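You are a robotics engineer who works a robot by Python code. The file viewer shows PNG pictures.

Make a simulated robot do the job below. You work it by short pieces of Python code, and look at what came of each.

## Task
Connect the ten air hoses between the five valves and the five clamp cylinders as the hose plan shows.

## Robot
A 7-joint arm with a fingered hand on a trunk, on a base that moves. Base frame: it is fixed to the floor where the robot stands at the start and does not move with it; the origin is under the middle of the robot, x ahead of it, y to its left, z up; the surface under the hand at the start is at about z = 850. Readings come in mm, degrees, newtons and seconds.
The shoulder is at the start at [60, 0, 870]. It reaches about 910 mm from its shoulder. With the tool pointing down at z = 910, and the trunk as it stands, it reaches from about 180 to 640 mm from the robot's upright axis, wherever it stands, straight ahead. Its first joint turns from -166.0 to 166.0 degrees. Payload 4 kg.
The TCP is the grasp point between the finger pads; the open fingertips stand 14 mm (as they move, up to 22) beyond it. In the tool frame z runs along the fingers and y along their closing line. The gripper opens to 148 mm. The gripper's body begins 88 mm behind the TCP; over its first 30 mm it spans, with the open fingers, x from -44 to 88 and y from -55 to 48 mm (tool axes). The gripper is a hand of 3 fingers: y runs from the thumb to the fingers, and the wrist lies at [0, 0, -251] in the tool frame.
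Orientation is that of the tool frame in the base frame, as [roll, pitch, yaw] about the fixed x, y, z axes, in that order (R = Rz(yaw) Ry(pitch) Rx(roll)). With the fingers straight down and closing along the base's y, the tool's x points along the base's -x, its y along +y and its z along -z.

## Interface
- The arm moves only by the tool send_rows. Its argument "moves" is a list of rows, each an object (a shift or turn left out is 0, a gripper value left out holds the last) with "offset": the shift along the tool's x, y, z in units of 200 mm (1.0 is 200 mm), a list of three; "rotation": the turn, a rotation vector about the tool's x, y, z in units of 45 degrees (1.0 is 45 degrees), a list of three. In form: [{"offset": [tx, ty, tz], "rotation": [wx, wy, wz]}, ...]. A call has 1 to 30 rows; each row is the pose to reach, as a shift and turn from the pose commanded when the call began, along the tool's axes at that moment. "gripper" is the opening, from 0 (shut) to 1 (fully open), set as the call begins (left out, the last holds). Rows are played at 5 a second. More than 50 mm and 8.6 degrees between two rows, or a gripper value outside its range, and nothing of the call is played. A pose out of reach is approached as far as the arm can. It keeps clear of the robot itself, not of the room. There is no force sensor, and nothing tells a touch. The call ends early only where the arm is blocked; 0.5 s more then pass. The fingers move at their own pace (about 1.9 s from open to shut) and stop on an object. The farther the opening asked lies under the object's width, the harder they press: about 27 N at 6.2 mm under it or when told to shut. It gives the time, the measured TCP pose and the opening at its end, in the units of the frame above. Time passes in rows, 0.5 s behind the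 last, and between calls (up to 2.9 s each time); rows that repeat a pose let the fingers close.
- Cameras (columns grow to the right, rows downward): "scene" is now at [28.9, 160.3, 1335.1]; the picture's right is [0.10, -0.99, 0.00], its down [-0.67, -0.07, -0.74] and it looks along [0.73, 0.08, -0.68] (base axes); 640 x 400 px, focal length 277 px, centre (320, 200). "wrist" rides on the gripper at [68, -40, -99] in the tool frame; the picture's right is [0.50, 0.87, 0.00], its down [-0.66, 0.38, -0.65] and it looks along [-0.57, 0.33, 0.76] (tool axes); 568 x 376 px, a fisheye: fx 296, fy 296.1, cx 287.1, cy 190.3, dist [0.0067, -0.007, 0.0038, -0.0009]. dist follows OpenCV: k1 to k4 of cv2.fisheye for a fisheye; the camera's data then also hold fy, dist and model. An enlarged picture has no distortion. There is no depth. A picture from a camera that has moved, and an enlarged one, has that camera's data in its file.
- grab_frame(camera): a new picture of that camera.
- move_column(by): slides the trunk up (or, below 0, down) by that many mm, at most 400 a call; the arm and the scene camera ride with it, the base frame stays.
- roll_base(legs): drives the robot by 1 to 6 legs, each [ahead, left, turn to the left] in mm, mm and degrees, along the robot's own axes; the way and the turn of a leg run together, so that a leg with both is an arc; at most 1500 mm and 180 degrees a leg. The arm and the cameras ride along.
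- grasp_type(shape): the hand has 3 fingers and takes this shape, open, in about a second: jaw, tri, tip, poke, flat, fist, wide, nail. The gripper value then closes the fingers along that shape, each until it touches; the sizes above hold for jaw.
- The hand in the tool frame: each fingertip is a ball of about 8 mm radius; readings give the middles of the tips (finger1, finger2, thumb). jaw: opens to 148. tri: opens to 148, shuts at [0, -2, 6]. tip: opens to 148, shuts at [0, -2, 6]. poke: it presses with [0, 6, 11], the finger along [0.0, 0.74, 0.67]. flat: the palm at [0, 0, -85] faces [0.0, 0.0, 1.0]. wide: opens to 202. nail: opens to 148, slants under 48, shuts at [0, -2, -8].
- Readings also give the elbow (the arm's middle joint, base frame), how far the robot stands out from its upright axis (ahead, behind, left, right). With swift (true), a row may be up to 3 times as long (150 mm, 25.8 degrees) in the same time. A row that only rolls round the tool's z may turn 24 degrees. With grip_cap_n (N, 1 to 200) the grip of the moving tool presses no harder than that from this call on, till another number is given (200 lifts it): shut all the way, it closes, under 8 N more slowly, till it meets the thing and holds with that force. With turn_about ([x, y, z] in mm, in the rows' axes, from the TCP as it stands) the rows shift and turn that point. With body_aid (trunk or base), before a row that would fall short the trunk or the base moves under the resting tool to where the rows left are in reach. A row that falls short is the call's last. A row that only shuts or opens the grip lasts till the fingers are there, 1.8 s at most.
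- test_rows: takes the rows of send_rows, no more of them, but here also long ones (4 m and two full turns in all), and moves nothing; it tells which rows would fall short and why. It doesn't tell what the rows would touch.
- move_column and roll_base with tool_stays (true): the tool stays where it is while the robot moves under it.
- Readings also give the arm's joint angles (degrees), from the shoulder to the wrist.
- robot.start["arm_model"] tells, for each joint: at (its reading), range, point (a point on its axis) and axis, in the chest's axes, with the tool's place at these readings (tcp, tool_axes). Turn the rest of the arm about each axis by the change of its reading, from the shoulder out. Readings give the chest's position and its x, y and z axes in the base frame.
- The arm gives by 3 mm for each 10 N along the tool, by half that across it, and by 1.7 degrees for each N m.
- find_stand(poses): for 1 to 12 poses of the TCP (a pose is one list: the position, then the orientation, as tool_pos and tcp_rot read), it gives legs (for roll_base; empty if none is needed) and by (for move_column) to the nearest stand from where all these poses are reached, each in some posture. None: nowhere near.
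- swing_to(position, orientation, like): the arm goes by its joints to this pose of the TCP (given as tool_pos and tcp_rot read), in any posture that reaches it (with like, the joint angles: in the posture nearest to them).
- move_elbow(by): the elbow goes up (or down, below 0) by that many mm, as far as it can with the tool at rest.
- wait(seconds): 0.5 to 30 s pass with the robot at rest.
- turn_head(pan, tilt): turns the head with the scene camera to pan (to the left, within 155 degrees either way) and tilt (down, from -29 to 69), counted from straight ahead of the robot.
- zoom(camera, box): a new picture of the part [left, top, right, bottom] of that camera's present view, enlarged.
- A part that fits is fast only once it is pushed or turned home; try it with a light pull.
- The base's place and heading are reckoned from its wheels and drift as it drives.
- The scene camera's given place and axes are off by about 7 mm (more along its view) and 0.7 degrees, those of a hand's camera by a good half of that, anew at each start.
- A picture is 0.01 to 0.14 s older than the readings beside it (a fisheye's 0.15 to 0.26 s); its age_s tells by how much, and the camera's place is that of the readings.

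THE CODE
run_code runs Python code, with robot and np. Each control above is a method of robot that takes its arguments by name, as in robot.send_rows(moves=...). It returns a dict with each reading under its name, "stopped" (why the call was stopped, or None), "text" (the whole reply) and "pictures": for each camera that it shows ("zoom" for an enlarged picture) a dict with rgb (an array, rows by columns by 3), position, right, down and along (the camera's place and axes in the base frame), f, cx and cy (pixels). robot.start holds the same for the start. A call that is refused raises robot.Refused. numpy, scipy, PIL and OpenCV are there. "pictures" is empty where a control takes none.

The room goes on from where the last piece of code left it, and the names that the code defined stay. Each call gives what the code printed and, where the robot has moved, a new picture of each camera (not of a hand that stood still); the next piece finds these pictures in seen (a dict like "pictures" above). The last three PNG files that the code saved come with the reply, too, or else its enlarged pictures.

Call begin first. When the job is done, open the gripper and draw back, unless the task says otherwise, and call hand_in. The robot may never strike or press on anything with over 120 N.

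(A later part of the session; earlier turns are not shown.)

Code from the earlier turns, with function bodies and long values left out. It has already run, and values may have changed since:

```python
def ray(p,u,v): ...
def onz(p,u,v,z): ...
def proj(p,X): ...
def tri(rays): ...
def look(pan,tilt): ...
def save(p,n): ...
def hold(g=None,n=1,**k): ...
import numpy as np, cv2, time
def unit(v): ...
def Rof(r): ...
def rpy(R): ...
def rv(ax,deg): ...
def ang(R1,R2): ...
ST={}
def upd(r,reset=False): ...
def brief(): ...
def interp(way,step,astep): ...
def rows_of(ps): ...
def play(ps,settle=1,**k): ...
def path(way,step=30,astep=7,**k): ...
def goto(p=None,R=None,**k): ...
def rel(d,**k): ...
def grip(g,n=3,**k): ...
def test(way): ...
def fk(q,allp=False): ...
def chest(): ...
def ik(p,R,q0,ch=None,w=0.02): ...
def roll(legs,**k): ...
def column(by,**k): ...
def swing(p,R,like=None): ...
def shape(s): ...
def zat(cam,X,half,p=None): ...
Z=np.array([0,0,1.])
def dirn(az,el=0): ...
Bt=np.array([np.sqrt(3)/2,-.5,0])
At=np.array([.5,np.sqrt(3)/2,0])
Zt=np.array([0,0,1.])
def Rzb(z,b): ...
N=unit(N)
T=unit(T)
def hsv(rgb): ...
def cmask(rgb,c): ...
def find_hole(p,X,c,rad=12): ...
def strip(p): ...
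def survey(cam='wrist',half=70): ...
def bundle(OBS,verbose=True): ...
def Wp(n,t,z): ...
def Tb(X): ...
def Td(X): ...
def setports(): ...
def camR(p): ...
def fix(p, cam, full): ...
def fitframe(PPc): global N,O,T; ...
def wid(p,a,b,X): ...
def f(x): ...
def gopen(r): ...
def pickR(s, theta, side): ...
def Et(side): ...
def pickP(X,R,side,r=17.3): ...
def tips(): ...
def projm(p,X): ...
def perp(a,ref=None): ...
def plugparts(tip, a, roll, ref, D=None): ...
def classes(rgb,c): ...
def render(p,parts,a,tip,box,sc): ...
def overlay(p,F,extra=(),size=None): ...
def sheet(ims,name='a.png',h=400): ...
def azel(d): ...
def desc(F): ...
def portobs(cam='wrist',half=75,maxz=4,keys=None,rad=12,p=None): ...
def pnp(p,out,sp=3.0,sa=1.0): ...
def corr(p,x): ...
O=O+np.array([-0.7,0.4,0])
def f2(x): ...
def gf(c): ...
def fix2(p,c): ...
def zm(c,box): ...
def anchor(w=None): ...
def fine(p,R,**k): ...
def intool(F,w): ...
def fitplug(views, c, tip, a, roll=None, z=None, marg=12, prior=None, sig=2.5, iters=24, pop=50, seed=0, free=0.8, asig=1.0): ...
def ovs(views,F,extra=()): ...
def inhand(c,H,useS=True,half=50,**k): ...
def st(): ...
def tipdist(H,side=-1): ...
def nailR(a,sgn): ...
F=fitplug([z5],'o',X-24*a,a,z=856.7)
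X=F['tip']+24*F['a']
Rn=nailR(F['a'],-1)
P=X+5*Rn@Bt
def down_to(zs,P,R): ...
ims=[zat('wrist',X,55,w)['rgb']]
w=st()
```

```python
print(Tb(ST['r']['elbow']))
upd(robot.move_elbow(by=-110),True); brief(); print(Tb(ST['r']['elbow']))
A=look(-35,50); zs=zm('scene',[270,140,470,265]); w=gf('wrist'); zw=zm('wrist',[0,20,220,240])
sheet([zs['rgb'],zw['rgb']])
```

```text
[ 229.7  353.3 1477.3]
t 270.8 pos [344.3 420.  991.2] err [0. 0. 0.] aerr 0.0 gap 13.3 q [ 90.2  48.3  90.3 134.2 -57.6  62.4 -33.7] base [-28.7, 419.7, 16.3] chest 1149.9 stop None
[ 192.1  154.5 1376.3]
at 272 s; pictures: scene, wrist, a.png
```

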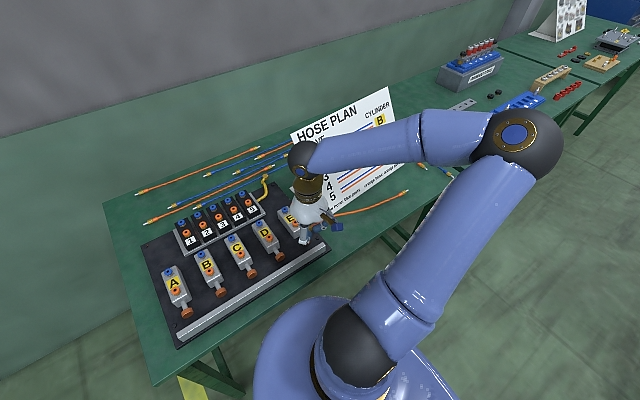

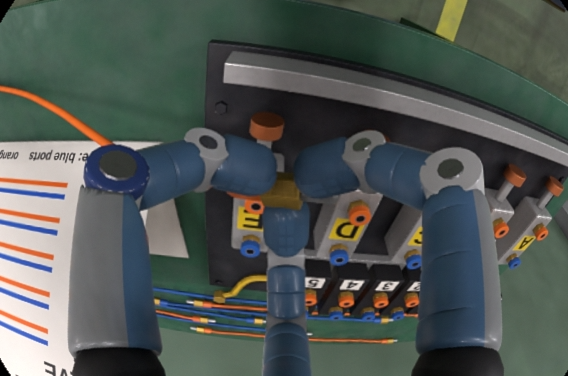

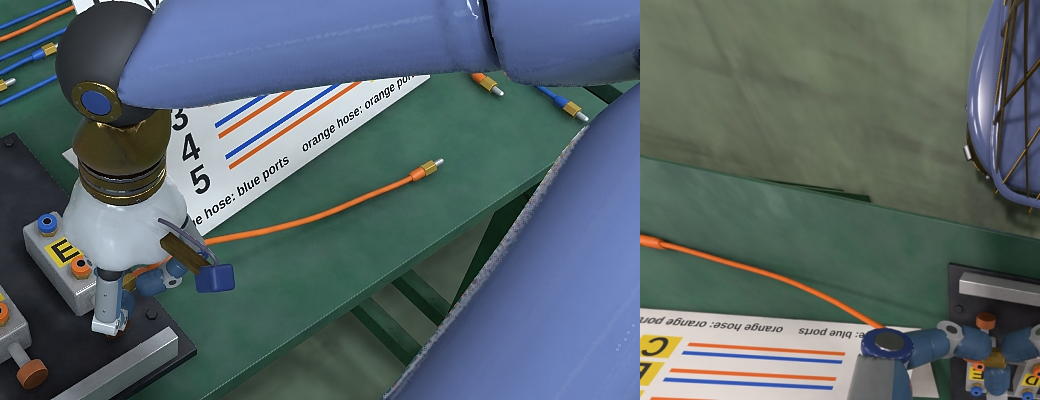

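```python
tp=onz(zs,442,161,856.7); print(Tb(tp))
p0=ST['p']; nrm=unit(np.cross(tp-p0,Z))
m=cmask(zs['rgb'],'o')
for u in list(range(135,165,10))+list(range(210,420,15)):
    v0=np.interp(u,[135,165,210,300,420],[273,262,242,222,175]); vs=[v for v in range(int(v0)-9,int(v0)+10) if m[v,u]]
    if vs:
        o,d=ray(zs,u,np.mean(vs)); X_=o+d*((p0-o)@nrm)/(d@nrm); print(u,Tb(X_))
F2=fitplug([zs],'o',tp,dirn(90),z=856.7);print(desc(F2))
```

```text
[ 468.2 -135.3  856.7]
135 [ 452.6  292.9 1012.6]
145 [ 453.   282.9 1009.4]
155 [ 453.3  272.7 1006.2]
210 [455.5 213.2 991.1]
225 [456.1 195.6 981. ]
240 [456.8 177.1 969.7]
255 [457.5 158.  958.8]
270 [458.2 138.2 947.4]
285 [459.  117.7 937.4]
300 [459.7  96.4 926.9]
315 [460.5  74.5 916.9]
330 [461.4  52.1 908.5]
345 [462.2  29.2 900.8]
360 [463.    6.  894.8]
375 [463.9 -18.5 886.5]
390 [464.8 -43.9 878. ]
405 [465.8 -70.2 869.2]
tip [ 469.5 -135.7  856.7] hosedir az,el [87.4  0. ] score 490
at 272 s; pictures: none, as the robot has not moved
```

```python
w=gf('wrist'); zb=zm('wrist',[190,20,290,120]); sb=zat('scene',Wp(455,260,875),30)
sheet([zb['rgb'],cv2.resize(sb['rgb'],(909,568))],h=568)
```

```text
at 272 s; pictures: a.png
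```

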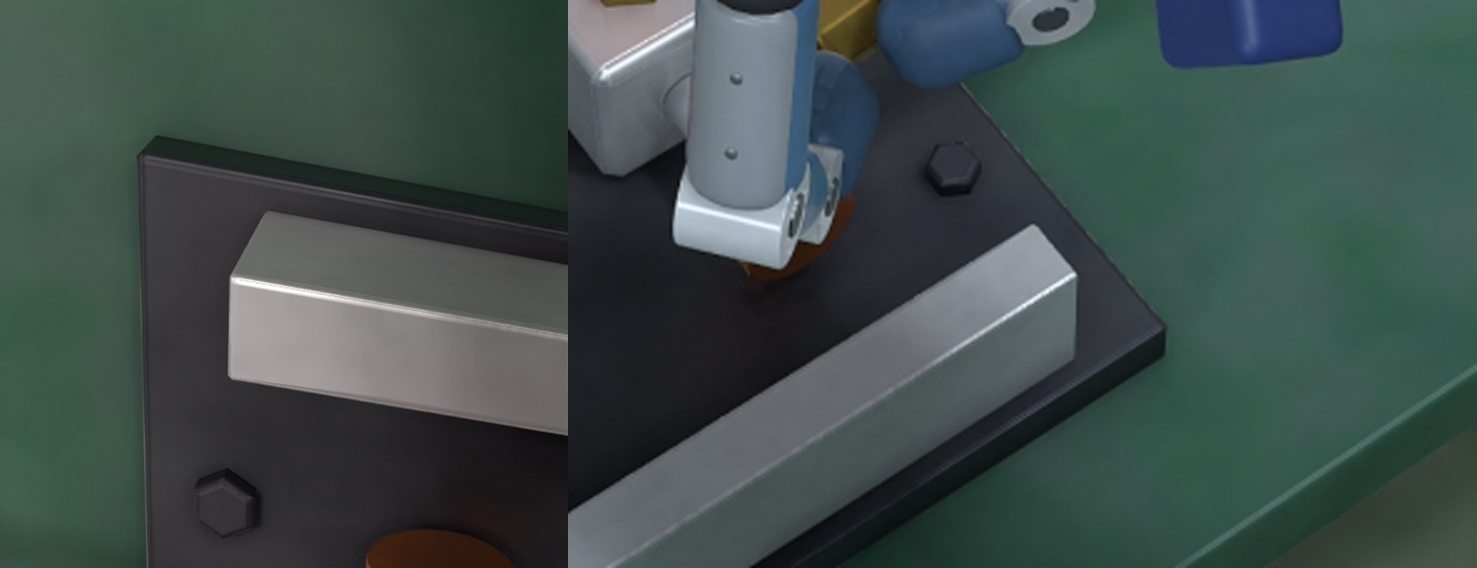

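```python
k=400/568
for n,a,b in [('bar front top',(231,277),(1076,273)),('bar rear top',(229,377),(1033,225)),('bar front bottom',(268,212),(1074,356)),('board corner top',(140,155),(1165,326)),('board corner bot',(157,136),(1165,351)),('bolt',(224,507),(953,165))]:
    X_,e=tri([ray(zb,*a),ray(sb,(b[0]-568)*k,b[1]*k)]); print(n,Tb(X_),e)
Hn=(np.array(23*At+ -3*Bt-10*Zt),-At)
Fh,Hn,V=inhand('o',Hn,useS=False,half=70,iters=30); sheet(ovs(V,Fh))
```

```text
bar front top [440.6 257.  895.7] [0.59, 0.59]
bar rear top [454.9 256.9 894.5] [0.61, 0.61]
bar front bottom [440.1 257.3 864.2] [0.71, 0.71]
board corner top [436.7 236.7 859.9] [0.65, 0.65]
board corner bot [435.1 237.8 853.1] [0.81, 0.81]
bolt [488.1 252.8 869.8] [0.49, 0.49]
tip [ 438.3  320.4 1017.5] hosedir az,el [-67.9 -20.8] score 222 | in tool [ 20.   13.5 -26.4] [-0.632, -0.688, 0.357] phi 110.9 sh []
at 272 s; pictures: a.png
```

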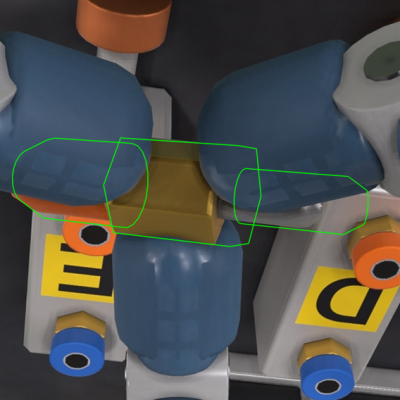

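```python
w=gf('wrist'); zz=zm('wrist',[237,140,337,240])
m=cmask(zz['rgb'],'y'); ys,xs=np.nonzero(m); o,d=ray(zz,xs.mean(),ys.mean()); ol=w['toolR'].T@(o-w['toolp']); dl=w['toolR'].T@d
for zt in (-10,-14,-18): P_=ol+dl*(zt-ol[2])/dl[2]; print(zt,'b %.1f a %.1f'%(P_@Bt,P_@At))
s_=dirn(92); lean=15
zt=-np.cos(np.radians(lean))*Z+np.sin(np.radians(lean))*s_
Rl=Rzb(zt,dirn(182))
hexT=-3*Bt-13*Zt
def Pl(n,t,z): return Wp(n,t,z)-Rl@hexT
path([(Pl(450,228,930),Rl)],step=12); w=st(); anchor(w)
goto(Pl(450,228,885),Rl,step=8,settle=2); w=st(); anchor(w)
robot.turn_head(pan=-30,tilt=55)
zs=zat('scene',Wp(455,200,870),55); zw=zat('wrist',Wp(450,232,875),70); sheet([zs['rgb'],zw['rgb']])
```

```text
-10 b -8.8 a -4.1
-14 b -4.9 a -3.9
-18 b -1.0 a -3.7
gap 13.9 r [12.9 16.  12.5] z [ -9.5  -8.7 -10.3] world [[438.7, 239.0, 927.6], [461.7, 229.3, 923.9], [440.7, 217.3, 922.6]] err [-1.3 -0.2 -1.9]
gap 13.2 r [12.3 14.8 12.8] z [-7.6 -9.4 -9.6] world [[439.7, 239.4, 882.9], [461.4, 230.3, 882.1], [440.2, 218.3, 879.3]] err [-0.3  0.3  0.4]
at 277 s; pictures: scene, wrist, a.png
```

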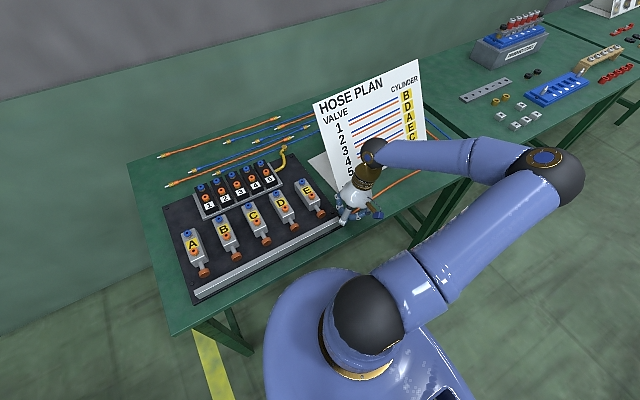

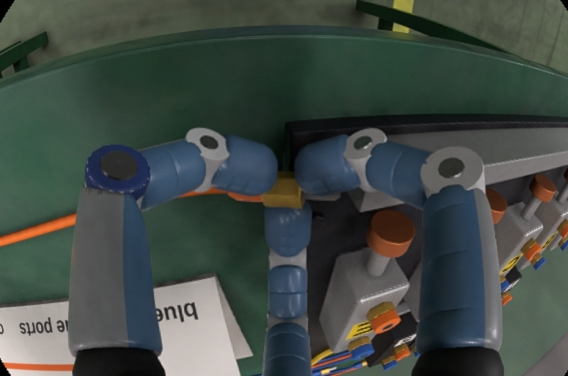

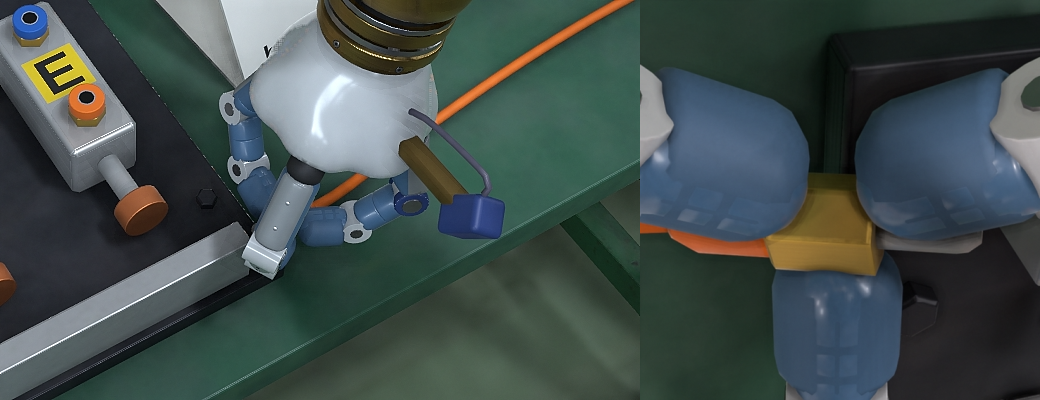

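```python
rel(Wp(-4,4,-8)-O,step=5); rel([0,0,-6.5],step=3); w=st()
grip(gopen(23),6); w=st()
rel([0,0,45],step=8); brief()
w=gf('wrist'); zs=zat('scene',Wp(450,225,865),30); zw=zat('wrist',Wp(448,230,865),50,w)
F=fitplug([zw,zs],'o',Wp(446,252,865),dirn(-88,-5),iters=30); print(desc(F)); sheet(ovs([zw,zs],F))
```

```text
gap 14.1 r [12.4 15.8 12.9] z [-8.7 -8.2 -9.8] world [[437.8, 244.5, 873.7], [460.0, 236.2, 870.8], [438.5, 222.9, 868.9]] err [1.7 1.1 4.1]
gap 32.6 r [23.3 26.5 23. ] z [-8.2 -8.4 -8.5] world [[430.4, 252.5, 873.7], [469.2, 234.3, 869.0], [431.7, 213.8, 863.5]] err [0.1 0.  2.3]
t 282.4 pos [354.2 353.1 903.6] err [ 0.4 -1.4  0.3] aerr 0.1 gap 30.7 q [ 96.3  65.3  74.4 124.8 -60.4  59.7 -48.2] base [-28.7, 419.7, 16.3] chest 1149.9 stop None
tip [446.3 256.1 872.7] hosedir az,el [-85.6  -6.1] score 510
at 282 s; pictures: scene, wrist, a.png
```

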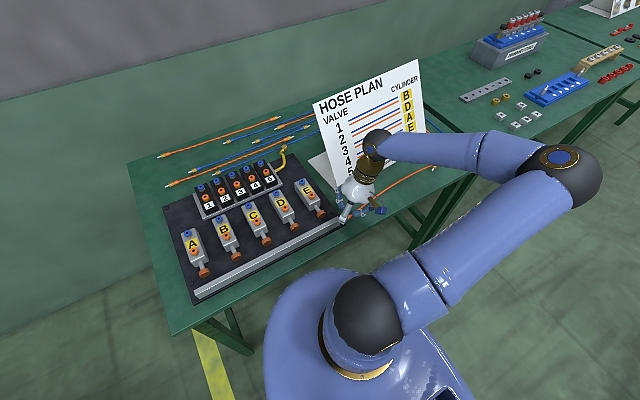

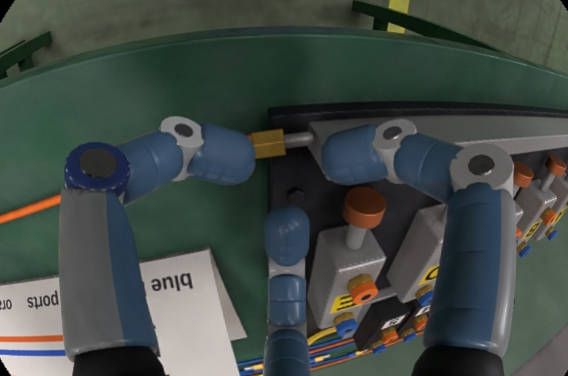

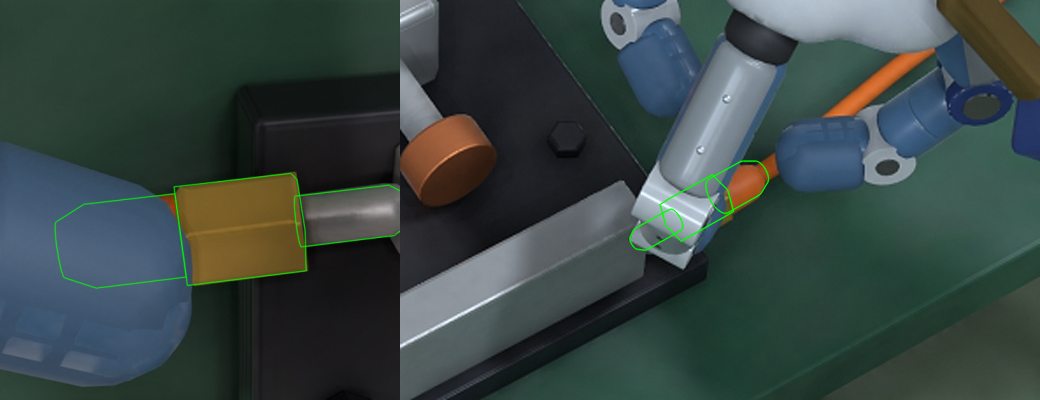

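```python
rel([0,0,25]); shape('jaw'); grip(gopen(20))
side=-1; TH=60
F['tip'][2]=871
Rp=pickR(-F['a'],TH,side); C=F['tip']+36*F['a']
goto(C+50*Z-6*Rp[:,2]-15*T,Rp); 
w=fine(C+24*Z-6*Rp[:,2],Rp); brief()
zw=zat('wrist',F['tip']+22*F['a'],55,w); zs=zat('scene',F['tip']+22*F['a'],28)
F=fitplug([zw,zs],'o',F['tip'],F['a'],iters=30); print(desc(F)); sheet(ovs([zw,zs],F))
```

```text
t 290.8 pos [365.7 338.6 894.4] err [-0.6  1.6  0.2] aerr 0.5 gap 23.3 q [ 92.8  87.2  66.5  88.2 -27.4  87.1 -55.3] base [-28.7, 419.7, 16.3] chest 1143.2 stop None
tip [444.7 256.3 874. ] hosedir az,el [-82.1 -10.5] score 831
at 291 s; pictures: scene, wrist, a.png
```

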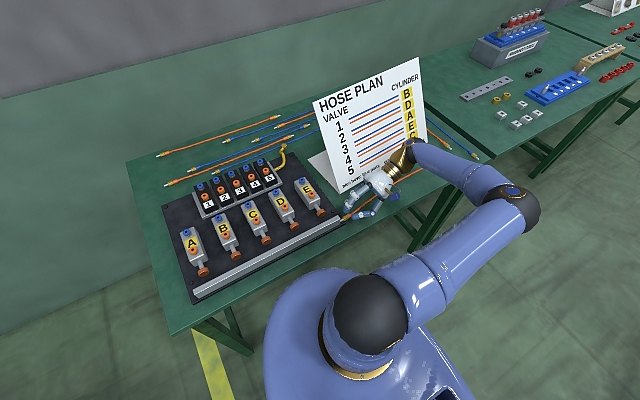

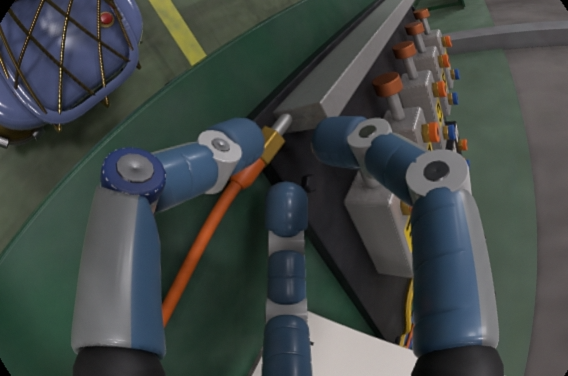

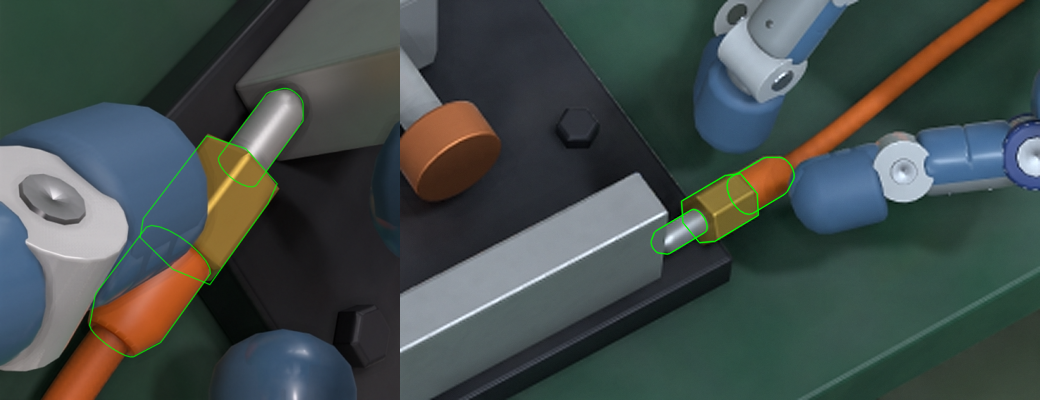

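```python
Rp=pickR(-F['a'],TH,side); C=F['tip']+36*F['a']; C[2]=868.3
goto(C+8*Z-6*Rp[:,2],Rp,step=5,settle=2); anchor()
goto(C-6*Rp[:,2],Rp,step=3,settle=2); w=st()
grip(0,7,grip_cap_n=8); w=st()
H=intool(F,w); Fh,H,V=inhand('o',H,iters=25); print(tipdist(H)); sheet(ovs(V,Fh),'a.png')
rel(12*Z-6*T,step=4); w=st()
Fh,H,V=inhand('o',H,iters=25); print(tipdist(H)); sheet(ovs(V,Fh),'b.png')
```

```text
gap 23.3 r [21.6 20.  20.1] z [6.1 5.6 5.7] world [[448.0, 231.2, 888.5], [467.3, 217.3, 861.6], [432.8, 212.7, 861.5]] err [-0.3 -1.   1.7]
gap 8.2 r [ 9.9 12.7 11.5] z [5.1 5.6 6.4] world [[448.2, 223.7, 879.8], [461.3, 218.2, 866.3], [440.0, 215.8, 865.5]] err [-0.2 -1.6  2.4]
tip [443.7 256.2 871.9] hosedir az,el [-80.5  -8.4] score 563 | in tool [17.3  9.1 37.5] [-0.552, -0.286, -0.783] phi 38.4 sh [np.float64(0.5)]
s [31.3 40.8 39.8] up [12.5  0.5 -0.7] lat [ -1.1  11.1 -10.3] d [12.6 11.1 10.4]
gap 7.2 r [ 5.4 13.  11.5] z [3.4 7.  6.4] world [[449.4, 215.7, 885.6], [461.1, 214.5, 873.8], [439.9, 211.3, 874.4]] err [-0.2 -0.1 -0.7]
tip [442.8 252.  876.1] hosedir az,el [-79.2  -3.6] score 529 | in tool [14.5  6.5 40.1] [-0.507, -0.232, -0.83] phi 33.9 sh [np.float64(0.5)]
s [36.3 40.4 39.5] up [11.8  0.5  0.5] lat [ -0.6  10.9 -10.5] d [11.8 11.  10.5]
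at 297 s; pictures: scene, wrist, a.png, b.png
```

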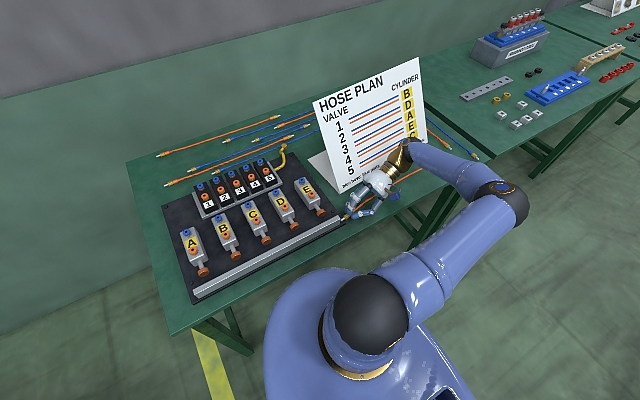

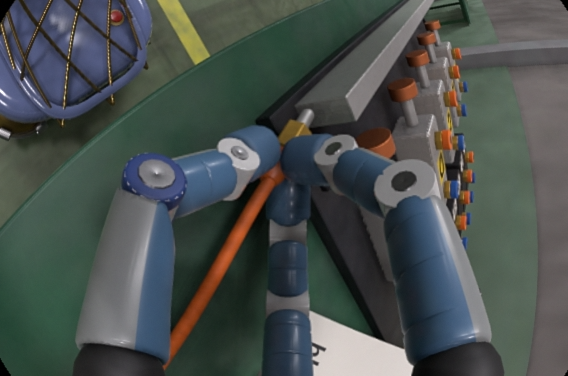

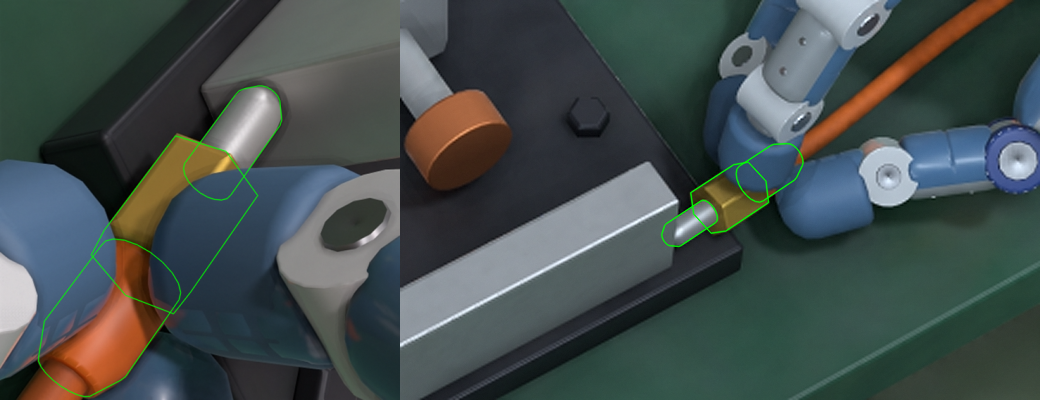

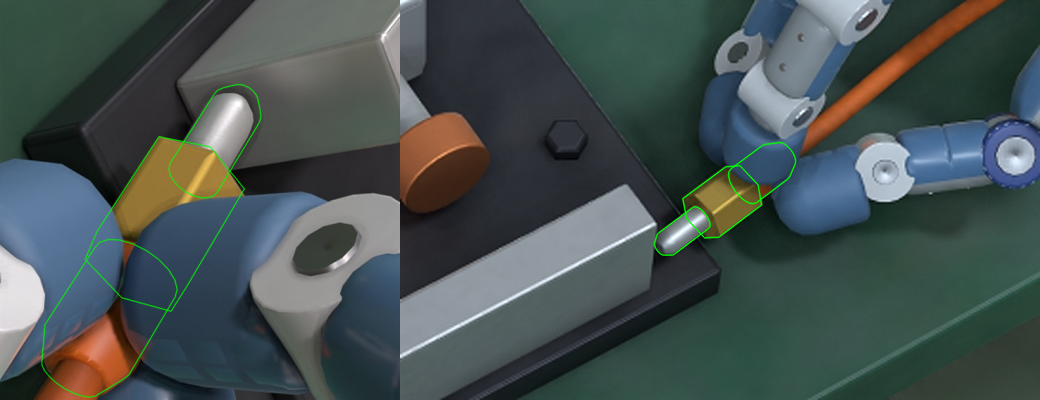

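```python
rel(25*Z-25*T+10*N,step=6); w=st()
Fh,H,V=inhand('o',H,iters=20); print(tipdist(H)); ims=ovs(V,Fh)
for cap in (14,22):
    grip(0,8,grip_cap_n=cap); w=st()
    Fh,H,V=inhand('o',H,iters=20); print(tipdist(H)); ims+=ovs(V,Fh)[:1]
sheet(ims,h=350)
```

```text
gap 6.9 r [ 8.1 13.  13.7] z [5.1 7.  6. ] world [[458.3, 192.5, 913.4], [470.7, 188.6, 900.1], [448.1, 184.1, 899.6]] err [-0.6 -1.   0.7]
tip [452.9 227.1 902.6] hosedir az,el [-79.7  -3.7] score 550 | in tool [14.7  7.3 40.8] [-0.504, -0.239, -0.83] phi 33.9 sh [np.float64(0.7)]
s [34.2 41.2 41.6] up [13.   0.4 -0.6] lat [ -1.2  10.7 -12.4] d [13.1 10.7 12.4]
gap 6.9 r [ 4.3 12.2 11.8] z [2.9 7.  6.1] world [[459.2, 188.8, 911.1], [470.3, 189.1, 900.9], [449.6, 184.9, 900.3]] err [-0.6 -1.   0.6]
tip [453.  226.8 898.5] hosedir az,el [-80.2   0.6] score 524 | in tool [11.5  5.5 42.5] [-0.445, -0.215, -0.869] phi 29.6 sh [np.float64(0.5)]
s [38.6 40.1 40.6] up [12.2  2.2  1.2] lat [ -0.6  10.5 -10.6] d [12.2 10.7 10.7]
gap 0.0 r [4.3 6.5 5.4] z [4.4 4.8 4.4] world [[460.1, 190.1, 910.3], [464.0, 186.6, 902.5], [454.5, 186.1, 904.7]] err [-0.6 -1.   0.6]
tip [465.4 182.8 911.4] hosedir az,el [-57.2  21.5] score 156 | in tool [-1.8  5.2 -3.1] [-0.291, 0.29, -0.912] phi 24.2 sh [np.float64(0.1)]
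s [ -8.8  -6.9 -10.6] up [ 2.2 -6.5 -4.5] lat [-0.9  2.3 -6.5] d [2.3 6.9 7.9]
at 303 s; pictures: scene, wrist, a.png
```

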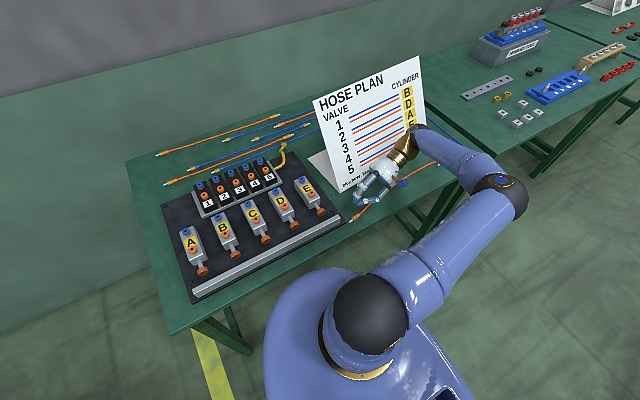

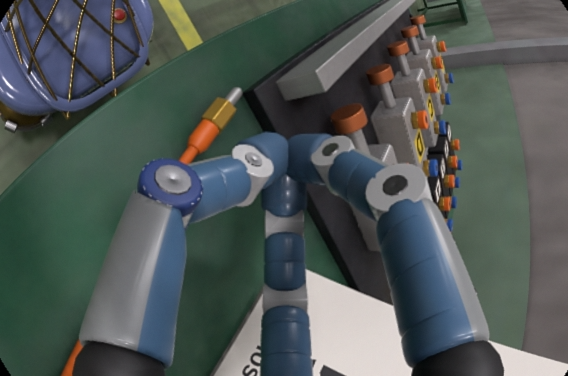

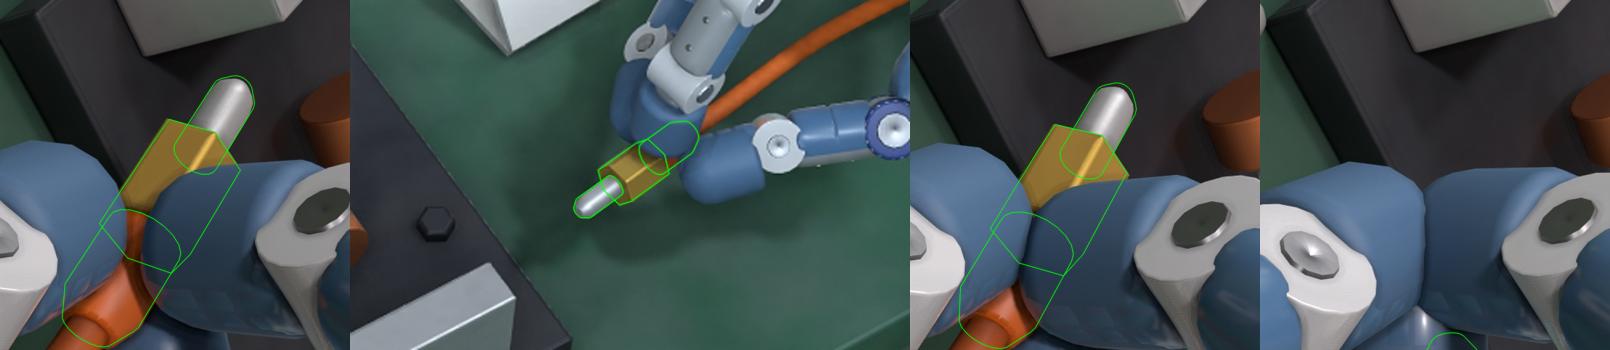

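```python
lib9=r'''
def st():
    w=gf('wrist'); f=np.array(ST['r']['fingertips']); print('gap',ST['r']['finger_gap'],'r',np.hypot(f[:,0],f[:,1]),'z',f[:,2],'tcp',Tb(w['toolp']),'err',Td(w['toolp']-ST['cp'])); return w
def nailR(a,sgn): return Rzb(-Z,np.cross(Z,unit([a[0],a[1],0]))*sgn)
def elbow(by):
    upd(robot.move_elbow(by=float(by)),True); print('elbow',Tb(ST['r']['elbow']),ST['q'])
def nail_look(c,F,sgn,zs=850,h=42):
    X=F['tip']+23*F['a']; Rn=nailR(F['a'],sgn)
    goto(X+h*Z+22*Rn@Bt,Rn,settle=2); w=anchor()
    z=zat('wrist',X,58,w); F=fitplug([z],c,F['tip'],F['a'],z=zs+6.7,sig=3); print(desc(F)); return F,overlay(z,F)
def nail_take(F,sgn,zs=850,cap=5,s0=24):
    X=F['tip']+s0*F['a']; Rn=nailR(F['a'],sgn); P=X+5*Rn@Bt
    goto(np.r_[P[:2],zs+22],Rn,step=10,settle=2); anchor()
    goto(np.r_[P[:2],zs+8],Rn,step=7,settle=2); anchor()
    goto(np.r_[P[:2],zs-2],Rn,step=4,settle=2); st()
    grip(0,6,grip_cap_n=cap); rel([0,0,24],step=8); w=st()
    ok=ST['r']['finger_gap']>9
    return ok,zat('wrist',w['toolp']+10*Z,55,w)['rgb']
'''
open('lib9.py','w').write(lib9); exec(lib9)
w=gf('wrist'); tp=onz(w,238,89,856.7); cl=onz(w,193,153,856.7); F=dict(tip=tp,a=unit(cl-tp)); print(Tb(tp),azel(F['a']))
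rel([0,0,50],gripper=gopen(22),grip_cap_n=5)
goto(Wp(450,200,970),nailR(F['a'],-1)); elbow(150)
shape('nail'); grip(gopen(22))
F,im=nail_look('o',F,-1); sheet([im])
```

```text
[430.8 230.5 856.7] [-76.5   0. ]
elbow [ 222.9  275.7 1443. ] [ 73.9  21.4  44.4 125.7 -22.5  40.8 -88. ]
tip [430.9 230.9 856.7] hosedir az,el [-79.1   0. ] score 402
at 313 s; pictures: scene, wrist, a.png
```

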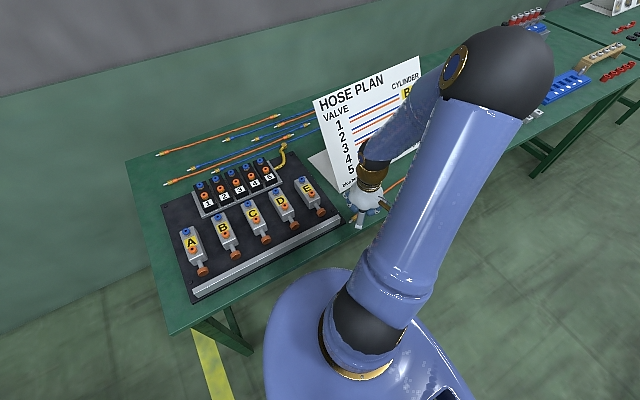

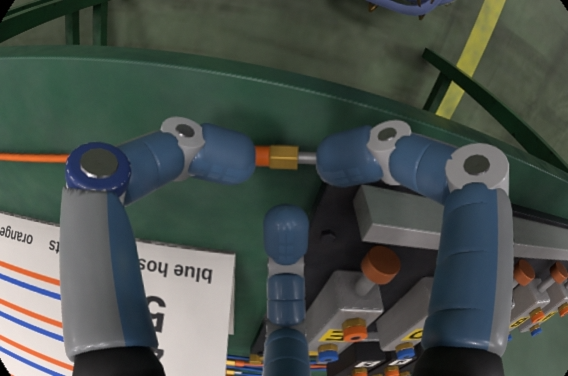

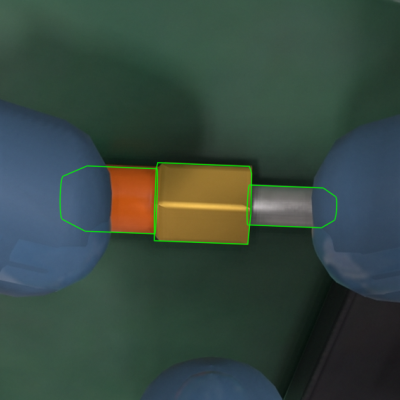

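```python
ok,im=nail_take(F,-1); print(ok)
if ok:
    grip(0,3,grip_cap_n=9); Rn=ST['cR']
    path([(Wp(440,210,950),Rn),(Wp(440,200,1100),Rn),(Wp(440,260,1250),Rn),(Wp(440,420,1330),Rn)],step=15); w=st(); brief()
    elbow(-60)
    A=look(-25,40); sheet([im,zat('wrist',w['toolp']+10*Z,55)['rgb']])
```

```text
gap 28.9 r [22.  22.2 22.5] z [-8.9 -8.8 -9.4] tcp [430.9 206.9 850.1] err [0.4 0.5 2.1]
gap 16.5 r [13.3 16.3 15.3] z [-10.1  -9.7  -9. ] tcp [430.7 207.6 871.2] err [ 0.2  1.3 -0.8]
True
gap 13.9 r [11.3 16.4 14.3] z [-8.5 -9.  -9.1] tcp [ 441.9  422.3 1329.3] err [ 1.9  2.3 -0.7]
t 329.5 pos [ 298.5  533.6 1329.7] err [ 0.2  3.2 -0.3] aerr 0.3 gap 13.9 q [ 78.3 -24.7  52.   87.8  20.  107.  -94. ] base [-28.7, 419.7, 16.3] chest 1137.7 stop None
elbow [ 217.8  591.2 1421.1] [  99.   -38.4   50.8   87.8   32.1  114.9 -111.3]
at 333 s; pictures: scene, wrist, a.png
```

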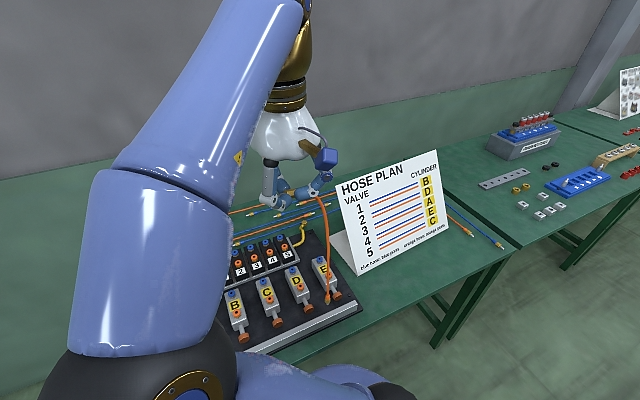

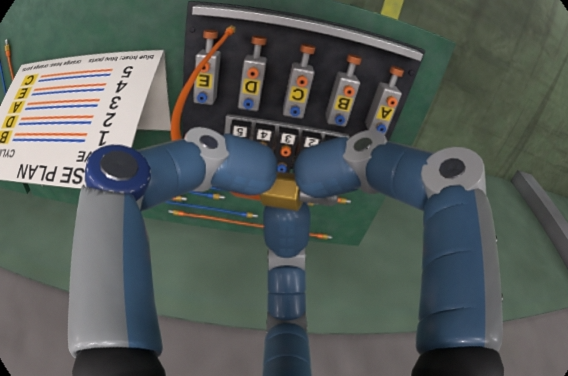

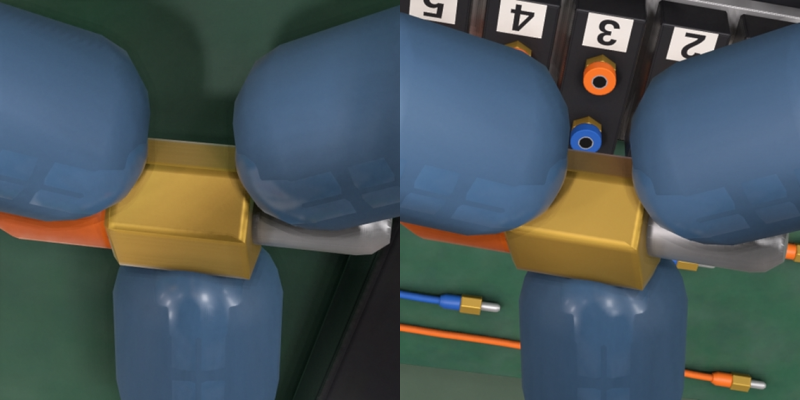

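```python
w=gf('wrist'); X_,e=tri([ray(A,327,304),ray(w,232,27)]); print(Tb(X_),e)
def curve(p,c,seed_px=None):
    m=cmask(p['rgb'],c); return m
for a in [(318,203),(325,222),(327,245),(328,270),(327,290)]:
    o,d=ray(A,*a); p0=w['toolp']; nrm=unit(np.cross(X_-p0,Z)); 
    best=None
    m=cmask(w['rgb'],'o')
    for L in np.arange(250,800,2.):
        u,v=proj(w,o+d*L).round().astype(int)
        if 0<=v<376 and 165<=u<240 and v<150 and m[v,u]: best=L if best is None else best; last=L
    if best: print(a,Tb(o+d*best),Tb(o+d*last))
def elastica(lam,mp,th0,L=398,n=80):
    # th0: start direction above horizontal (deg); mp: plug weight in hose lengths (mm)
    from scipy.optimize import minimize
    ds=L/n
    def shape_(th):
        x=np.cumsum(np.cos(th))*ds; z=np.cumsum(np.sin(th))*ds; return x,z
    def E(th):
        x,z=shape_(th); k=np.diff(np.r_[np.radians(th0),th])
        return (0.5*lam**3*np.sum(k**2)/ds+np.sum(z)*ds+mp*(z[-1]+24*np.sin(th[-1])))/1e4
    s=minimize(E,np.radians(np.linspace(th0,-80,n)),method='L-BFGS-B',options=dict(maxfun=200000,maxiter=3000)); x,z=shape_(s.x)
    return x,z,s.x
for lam in (100,120,140,170):
    for mp in (50,200):
        x,z,th=elastica(lam,mp,-20,n=30); x2,z2,th2=elastica(lam,mp,90,n=30)
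        print(lam,mp,'hang tip %.0f %.0f'%(x[-1]+47*np.cos(th[-1])+22,z[-1]+47*np.sin(th[-1])-8),'| plugged tip x %.0f z %.0f ang %.0f top %.0f'%(x2[-1]+47*np.cos(th2[-1]),948+z2[-1]+47*np.sin(th2[-1]),np.degrees(th2[-1]),948+z2.max()))
elbow(60)
```

```text
[469.2 333.4 906.3] [0.86, 0.86]
(318, 203) [ 384.   397.2 1358.2] [ 469.3  357.6 1277.3]
(325, 222) [ 452.7  351.  1240.7] [ 516.2  318.8 1170.4]
(327, 245) [ 412.5  366.6 1225.2] [ 582.4  277.6 1002.4]
(328, 270) [ 445.8  345.1 1096.1] [532.4 298.7 959.8]
(327, 290) [ 450.   343.9 1009.9] [493.9 320.5 930.1]
100 50 hang tip 76 -439 | plugged tip x 109 z 591 ang -89 top 968
100 200 hang tip 66 -442 | plugged tip x 88 z 575 ang -90 top 964
120 50 hang tip 100 -433 | plugged tip x 158 z 629 ang -85 top 977
120 200 hang tip 83 -437 | plugged tip x 120 z 604 ang -89 top 971
140 50 hang tip 129 -425 | plugged tip x 219 z 678 ang -77 top 988
140 200 hang tip 103 -431 | plugged tip x 159 z 637 ang -86 top 980
170 50 hang tip 179 -409 | plugged tip x 321 z 797 ang -54 top 1011
170 200 hang tip 139 -421 | plugged tip x 230 z 701 ang -77 top 995
elbow [ 139.8  473.2 1468.9] [ 54.  -15.9  42.1  88.1  10.7 103.4 -81.6]
at 335 s; pictures: scene, wrist
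```

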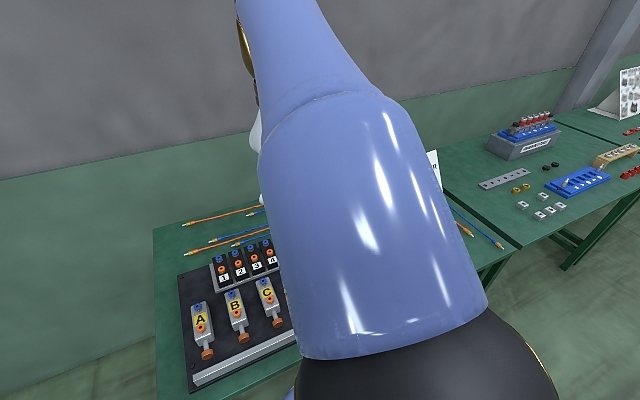

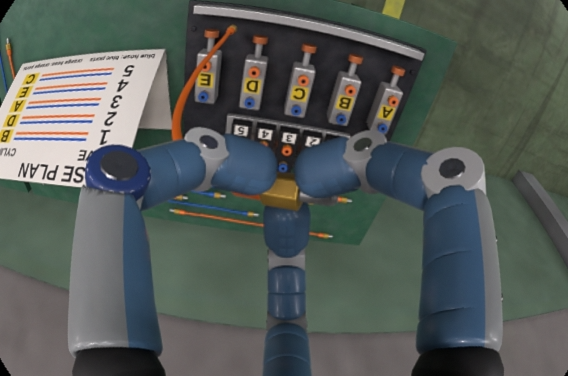

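```python
Rs=nailR(dirn(180),-1); print(azel(Rs@At),azel(Rs@Bt))
way=[(Wp(440,420,1355),ST['cR']),(Wp(440,742,1355),ST['cR']),(Wp(430,742,1340),Rs)]
print(test(way))
path(way,step=18,astep=5); brief(); w=st()
A=look(20,55)
```

```text
[-0.  0.] [90.  0.]
every row is in reach
fingertips at the last pose, as now bent (base frame): [[204.0, 843.0, 1347.0], [201.0, 819.0, 1347.0], [183.0, 838.0, 1348.0]]
t 344.0 pos [ 196.5  835.  1337.3] err [ 0.4 -0.9 -2.7] aerr 0.3 gap 13.6 q [ 92.7 -27.5 111.5  52.9  28.1 113.4  63. ] base [-28.7, 419.7, 16.3] chest 1137.9 stop None
gap 13.6 r [12.2 16.1 14.4] z [-9.5 -9.1 -8.7] tcp [ 430.8  741.1 1338. ] err [ 0.8 -0.9 -2. ]
at 346 s; pictures: scene, wrist
```

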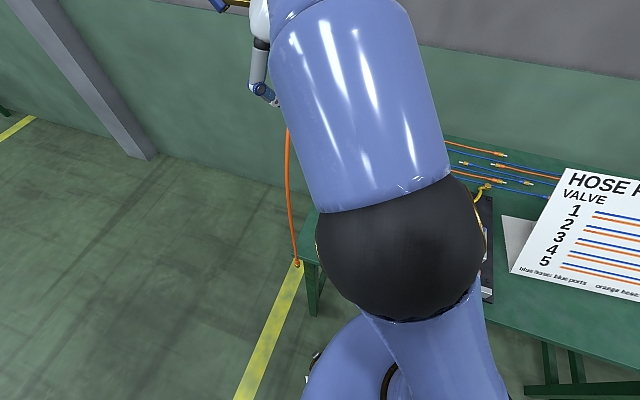

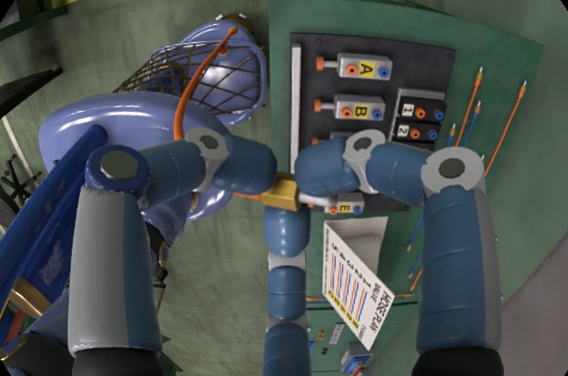

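```python
def leanR(R,s,deg): return rv(np.cross(s,Z),deg)@R
Rl=leanR(Rs,N,20); print(azel(Rl[:,2]))
way=[(Wp(440,742,1200),Rs)]
for al,R_,le in [(65,338,5),(50,342,10),(35,347,15),(20,352,20),(8,355,20)]:
    way.append((Wp(394+R_*np.cos(np.radians(al)),742,850+R_*np.sin(np.radians(al))),leanR(Rs,N,le)))
print(test(way))
path(way,step=15,astep=5); brief(); w=st()
A=look(20,55); zs=zat('scene',Wp(400,742,850),60); save(zs,'a.png')
```

```text
[  0. -70.]
every row is in reach
fingertips at the last pose, as now bent (base frame): [[501.0, 933.0, 909.0], [498.0, 910.0, 905.0], [481.0, 928.0, 901.0]]
t 356.1 pos [498.9 925.6 895.8] err [ 0.6 -1.1 -3.6] aerr 0.2 gap 13.1 q [122.9 -69.9 129.9  62.5  47.2  48.3  41.4] base [-28.7, 419.7, 16.3] chest 1140.5 stop None
gap 13.1 r [12.3 16.1 14.4] z [-8.5 -9.1 -8.7] tcp [745.4 740.9 895.8] err [-0.2 -1.1 -3.7]
at 358 s; pictures: scene, wrist, a.png
```

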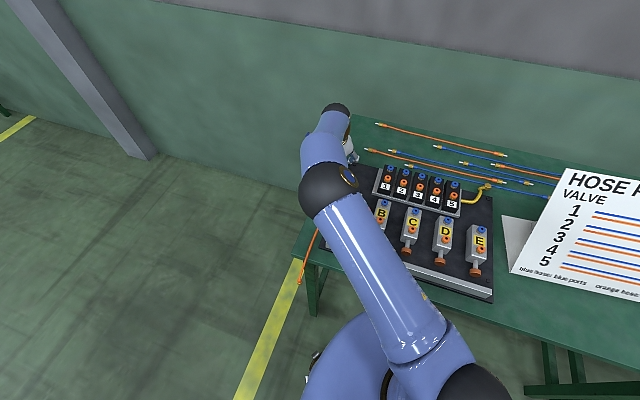

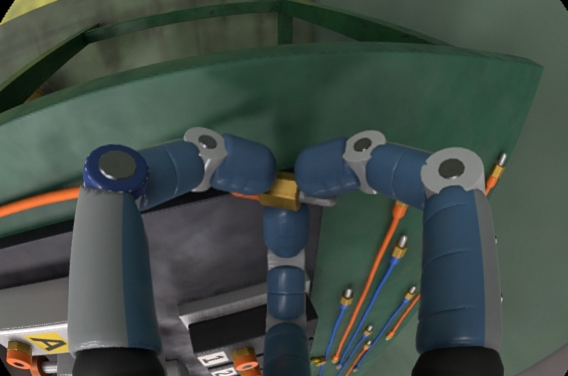

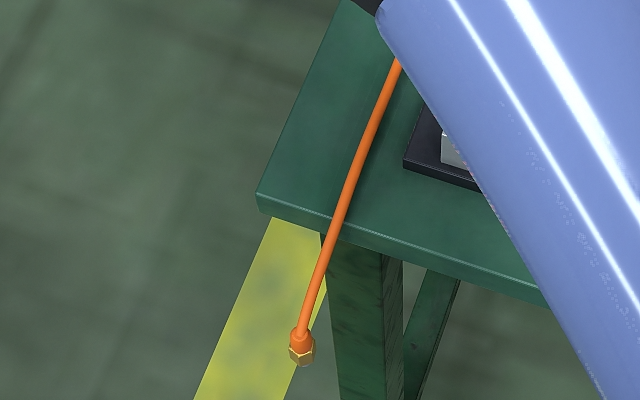

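```python
def ont(p,u,v,t):
    o,d=ray(p,u,v); return o+d*(t-Tb(o)[1])/(d@T)
e=onz(zs,338,222,853); print(Tb(e),Tb(onz(zs,398,62,853)),Tb(onz(zs,256,195,850)))
for t in (730,735,740): print(Tb(ont(zs,301,350,t)))
anchor(); goto(Wp(764,742,868),step=8,settle=2); w=st(); anchor(w)
goto(Wp(764,742,855),step=4,settle=2); w=st()
zs1=zat('scene',Wp(380,742,850),45)
grip(gopen(23),6); zs2=zat('scene',Wp(380,742,850),45)
upd(robot.wait(seconds=3)); zs3=zat('scene',Wp(380,742,850),45)
sheet([zs1['rgb'],zs2['rgb'],zs3['rgb']],h=300)
```

```text
[392.  728.1 853. ] [492.8 730.6 853. ] [392.9 775.5 850. ]
[336.7 730.  803.2]
[344.8 735.  775.1]
[352.9 740.  747.1]
gap 14.6 r [13.1 16.1 14.4] z [-9.3 -9.1 -8.7] tcp [762.8 744.7 868. ] err [-1.2  2.7 -0. ]
gap 15.2 r [13.1 15.5 14. ] z [ -9.3  -9.2 -10.4] tcp [764.1 740.1 857. ] err [ 0.1 -1.9  2. ]
at 366 s; pictures: scene, wrist, a.png
```

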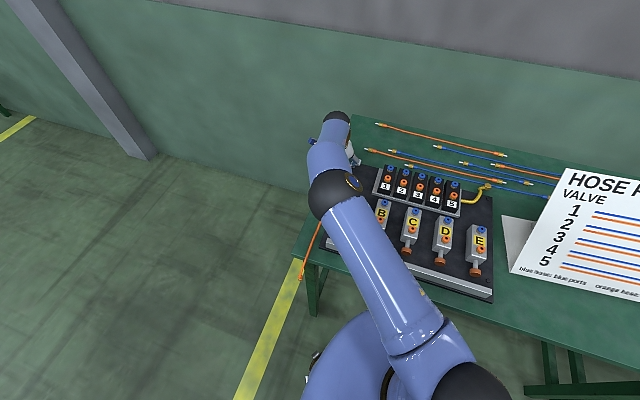

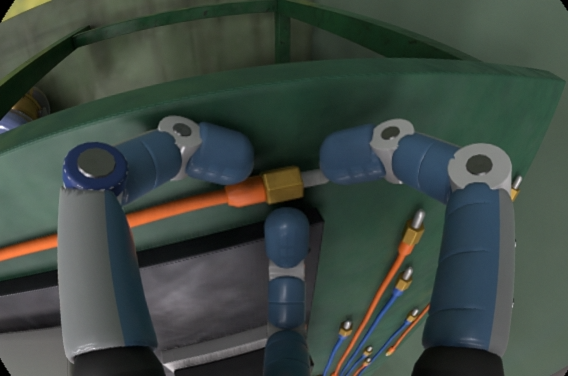

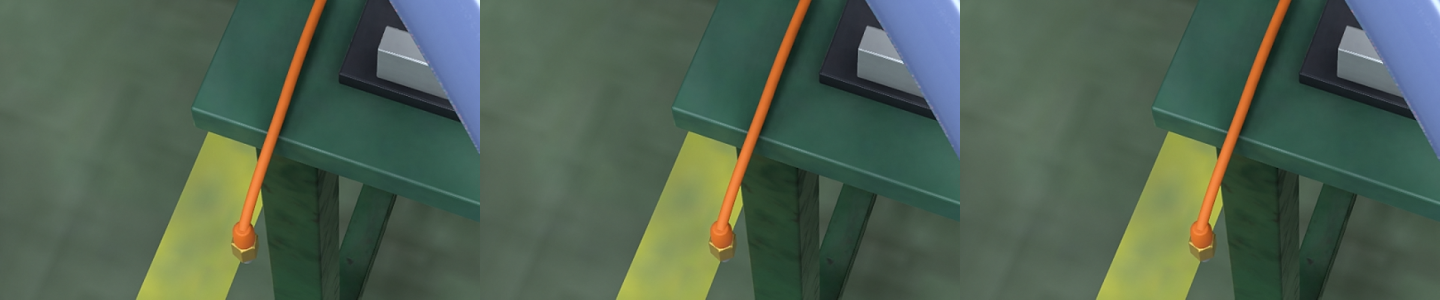

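```python
lib10=r'''
def axR(a,e0,phi,side):
    a=unit(a); e0=unit(e0-a*(a@e0)); f=np.radians(phi)
    z=-a*np.cos(f)-e0*np.sin(f); e=e0*np.cos(f)-a*np.sin(f)
    return Rzb(z,rv(z,60*side)@e)
def natq(p,R,q3=0):
    c,C=chest(); wl=C.T@(np.array(p)-251*R[:,2]-c); q1=-np.degrees(np.arctan2(wl[1],wl[0]-60)); best=None
    for q7 in (-120,0,120):
        q,e=ik(p,R,np.array([q1,30,q3,95,0,60,q7]),w=0.02)
        sc=e*10+abs(q[2]-q3)+abs(q[4])*0.5+(100 if q[5]<0 else 0)
        if best is None or sc<best[0]: best=(sc,q,e)
    return best[1],best[2]
def nswing(p,R,q3=0):
    q,e=natq(p,R,q3); print('like',q,round(e,1)); swing(p,R,q); brief()
'''
open('lib10.py','w').write(lib10); exec(lib10)
rel([0,0,60],step=12); shape('jaw'); grip(gopen(26))
goto(Wp(520,720,1030),Rzb(-Z,dirn(150))); brief()
side=-1; a=dirn(0,48); tip=Wp(330,728,795)
Rg=axR(a,dirn(180,40),10,side); print(azel(Rg[:,2]),azel(Rg@Bt))
p=tip+26*a-6*Rg[:,2]; print(Tb(p),natq(p,Rg))
nswing(Wp(400,730,1000),Rg)
```

```text
t 374.5 pos [ 288.1  841.6 1031.3] err [-0.5  0.9  1.3] aerr 0.2 gap 35.8 q [100.  -38.6 124.   94.8  34.7  65.7 -15.4] base [-28.7, 419.7, 16.3] chest 1138.9 stop None
[180. -58.] [-116.1   15.4]
[350.6 728.  819.4] (array([-43.1,  53.3,   2.6, 102.3,  25.7,  51.2, -96.4]), np.float64(0.003400958226396735))
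like [-41.3  35.4  -0.1  94.5  21.   76.3 -89. ] 0.0
t 378.6 pos [170.8 815.9 999.1] err [0. 0. 0.] aerr 0.0 gap 35.8 q [-40.8  35.3   0.6  94.7  20.6  76.2 -88.9] base [-28.7, 419.7, 16.3] chest 1138.7 stop None
at 379 s; pictures: scene, wrist
```

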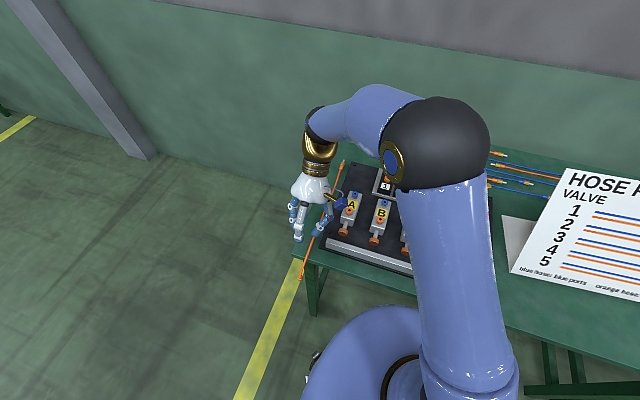

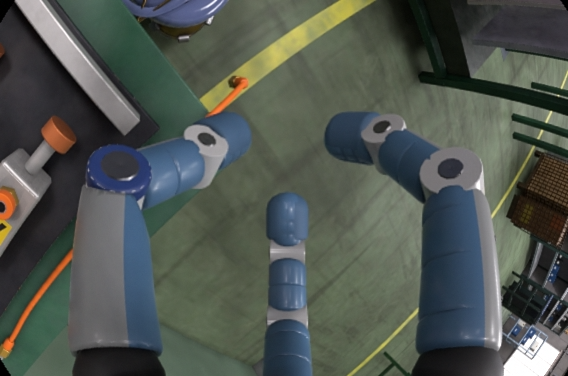

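```python
w1=gf('wrist'); z1=zm('wrist',[190,40,284,134])
zs=zat('scene',Wp(340,728,810),28)
X_,e=tri([ray(w1,235,81),ray(zs2,325,325)]); print(Tb(X_),e)
goto(Wp(300,745,890),Rg,settle=2); brief()
w2=gf('wrist'); z2=zat('wrist',X_,60,w2)
sheet([z1['rgb'],z2['rgb'],zs['rgb']])
```

```text
[348.9 730.2 801.4] [0.92, 0.92]
t 380.1 pos [ 69.9 804.  892.8] err [-0.8  2.6  2.8] aerr 0.4 gap 35.8 q [-47.6  40.7   4.9 110.2  26.9  53.1 -89.2] base [-28.7, 419.7, 16.3] chest 1138.6 stop None
at 380 s; pictures: scene, wrist, a.png
```

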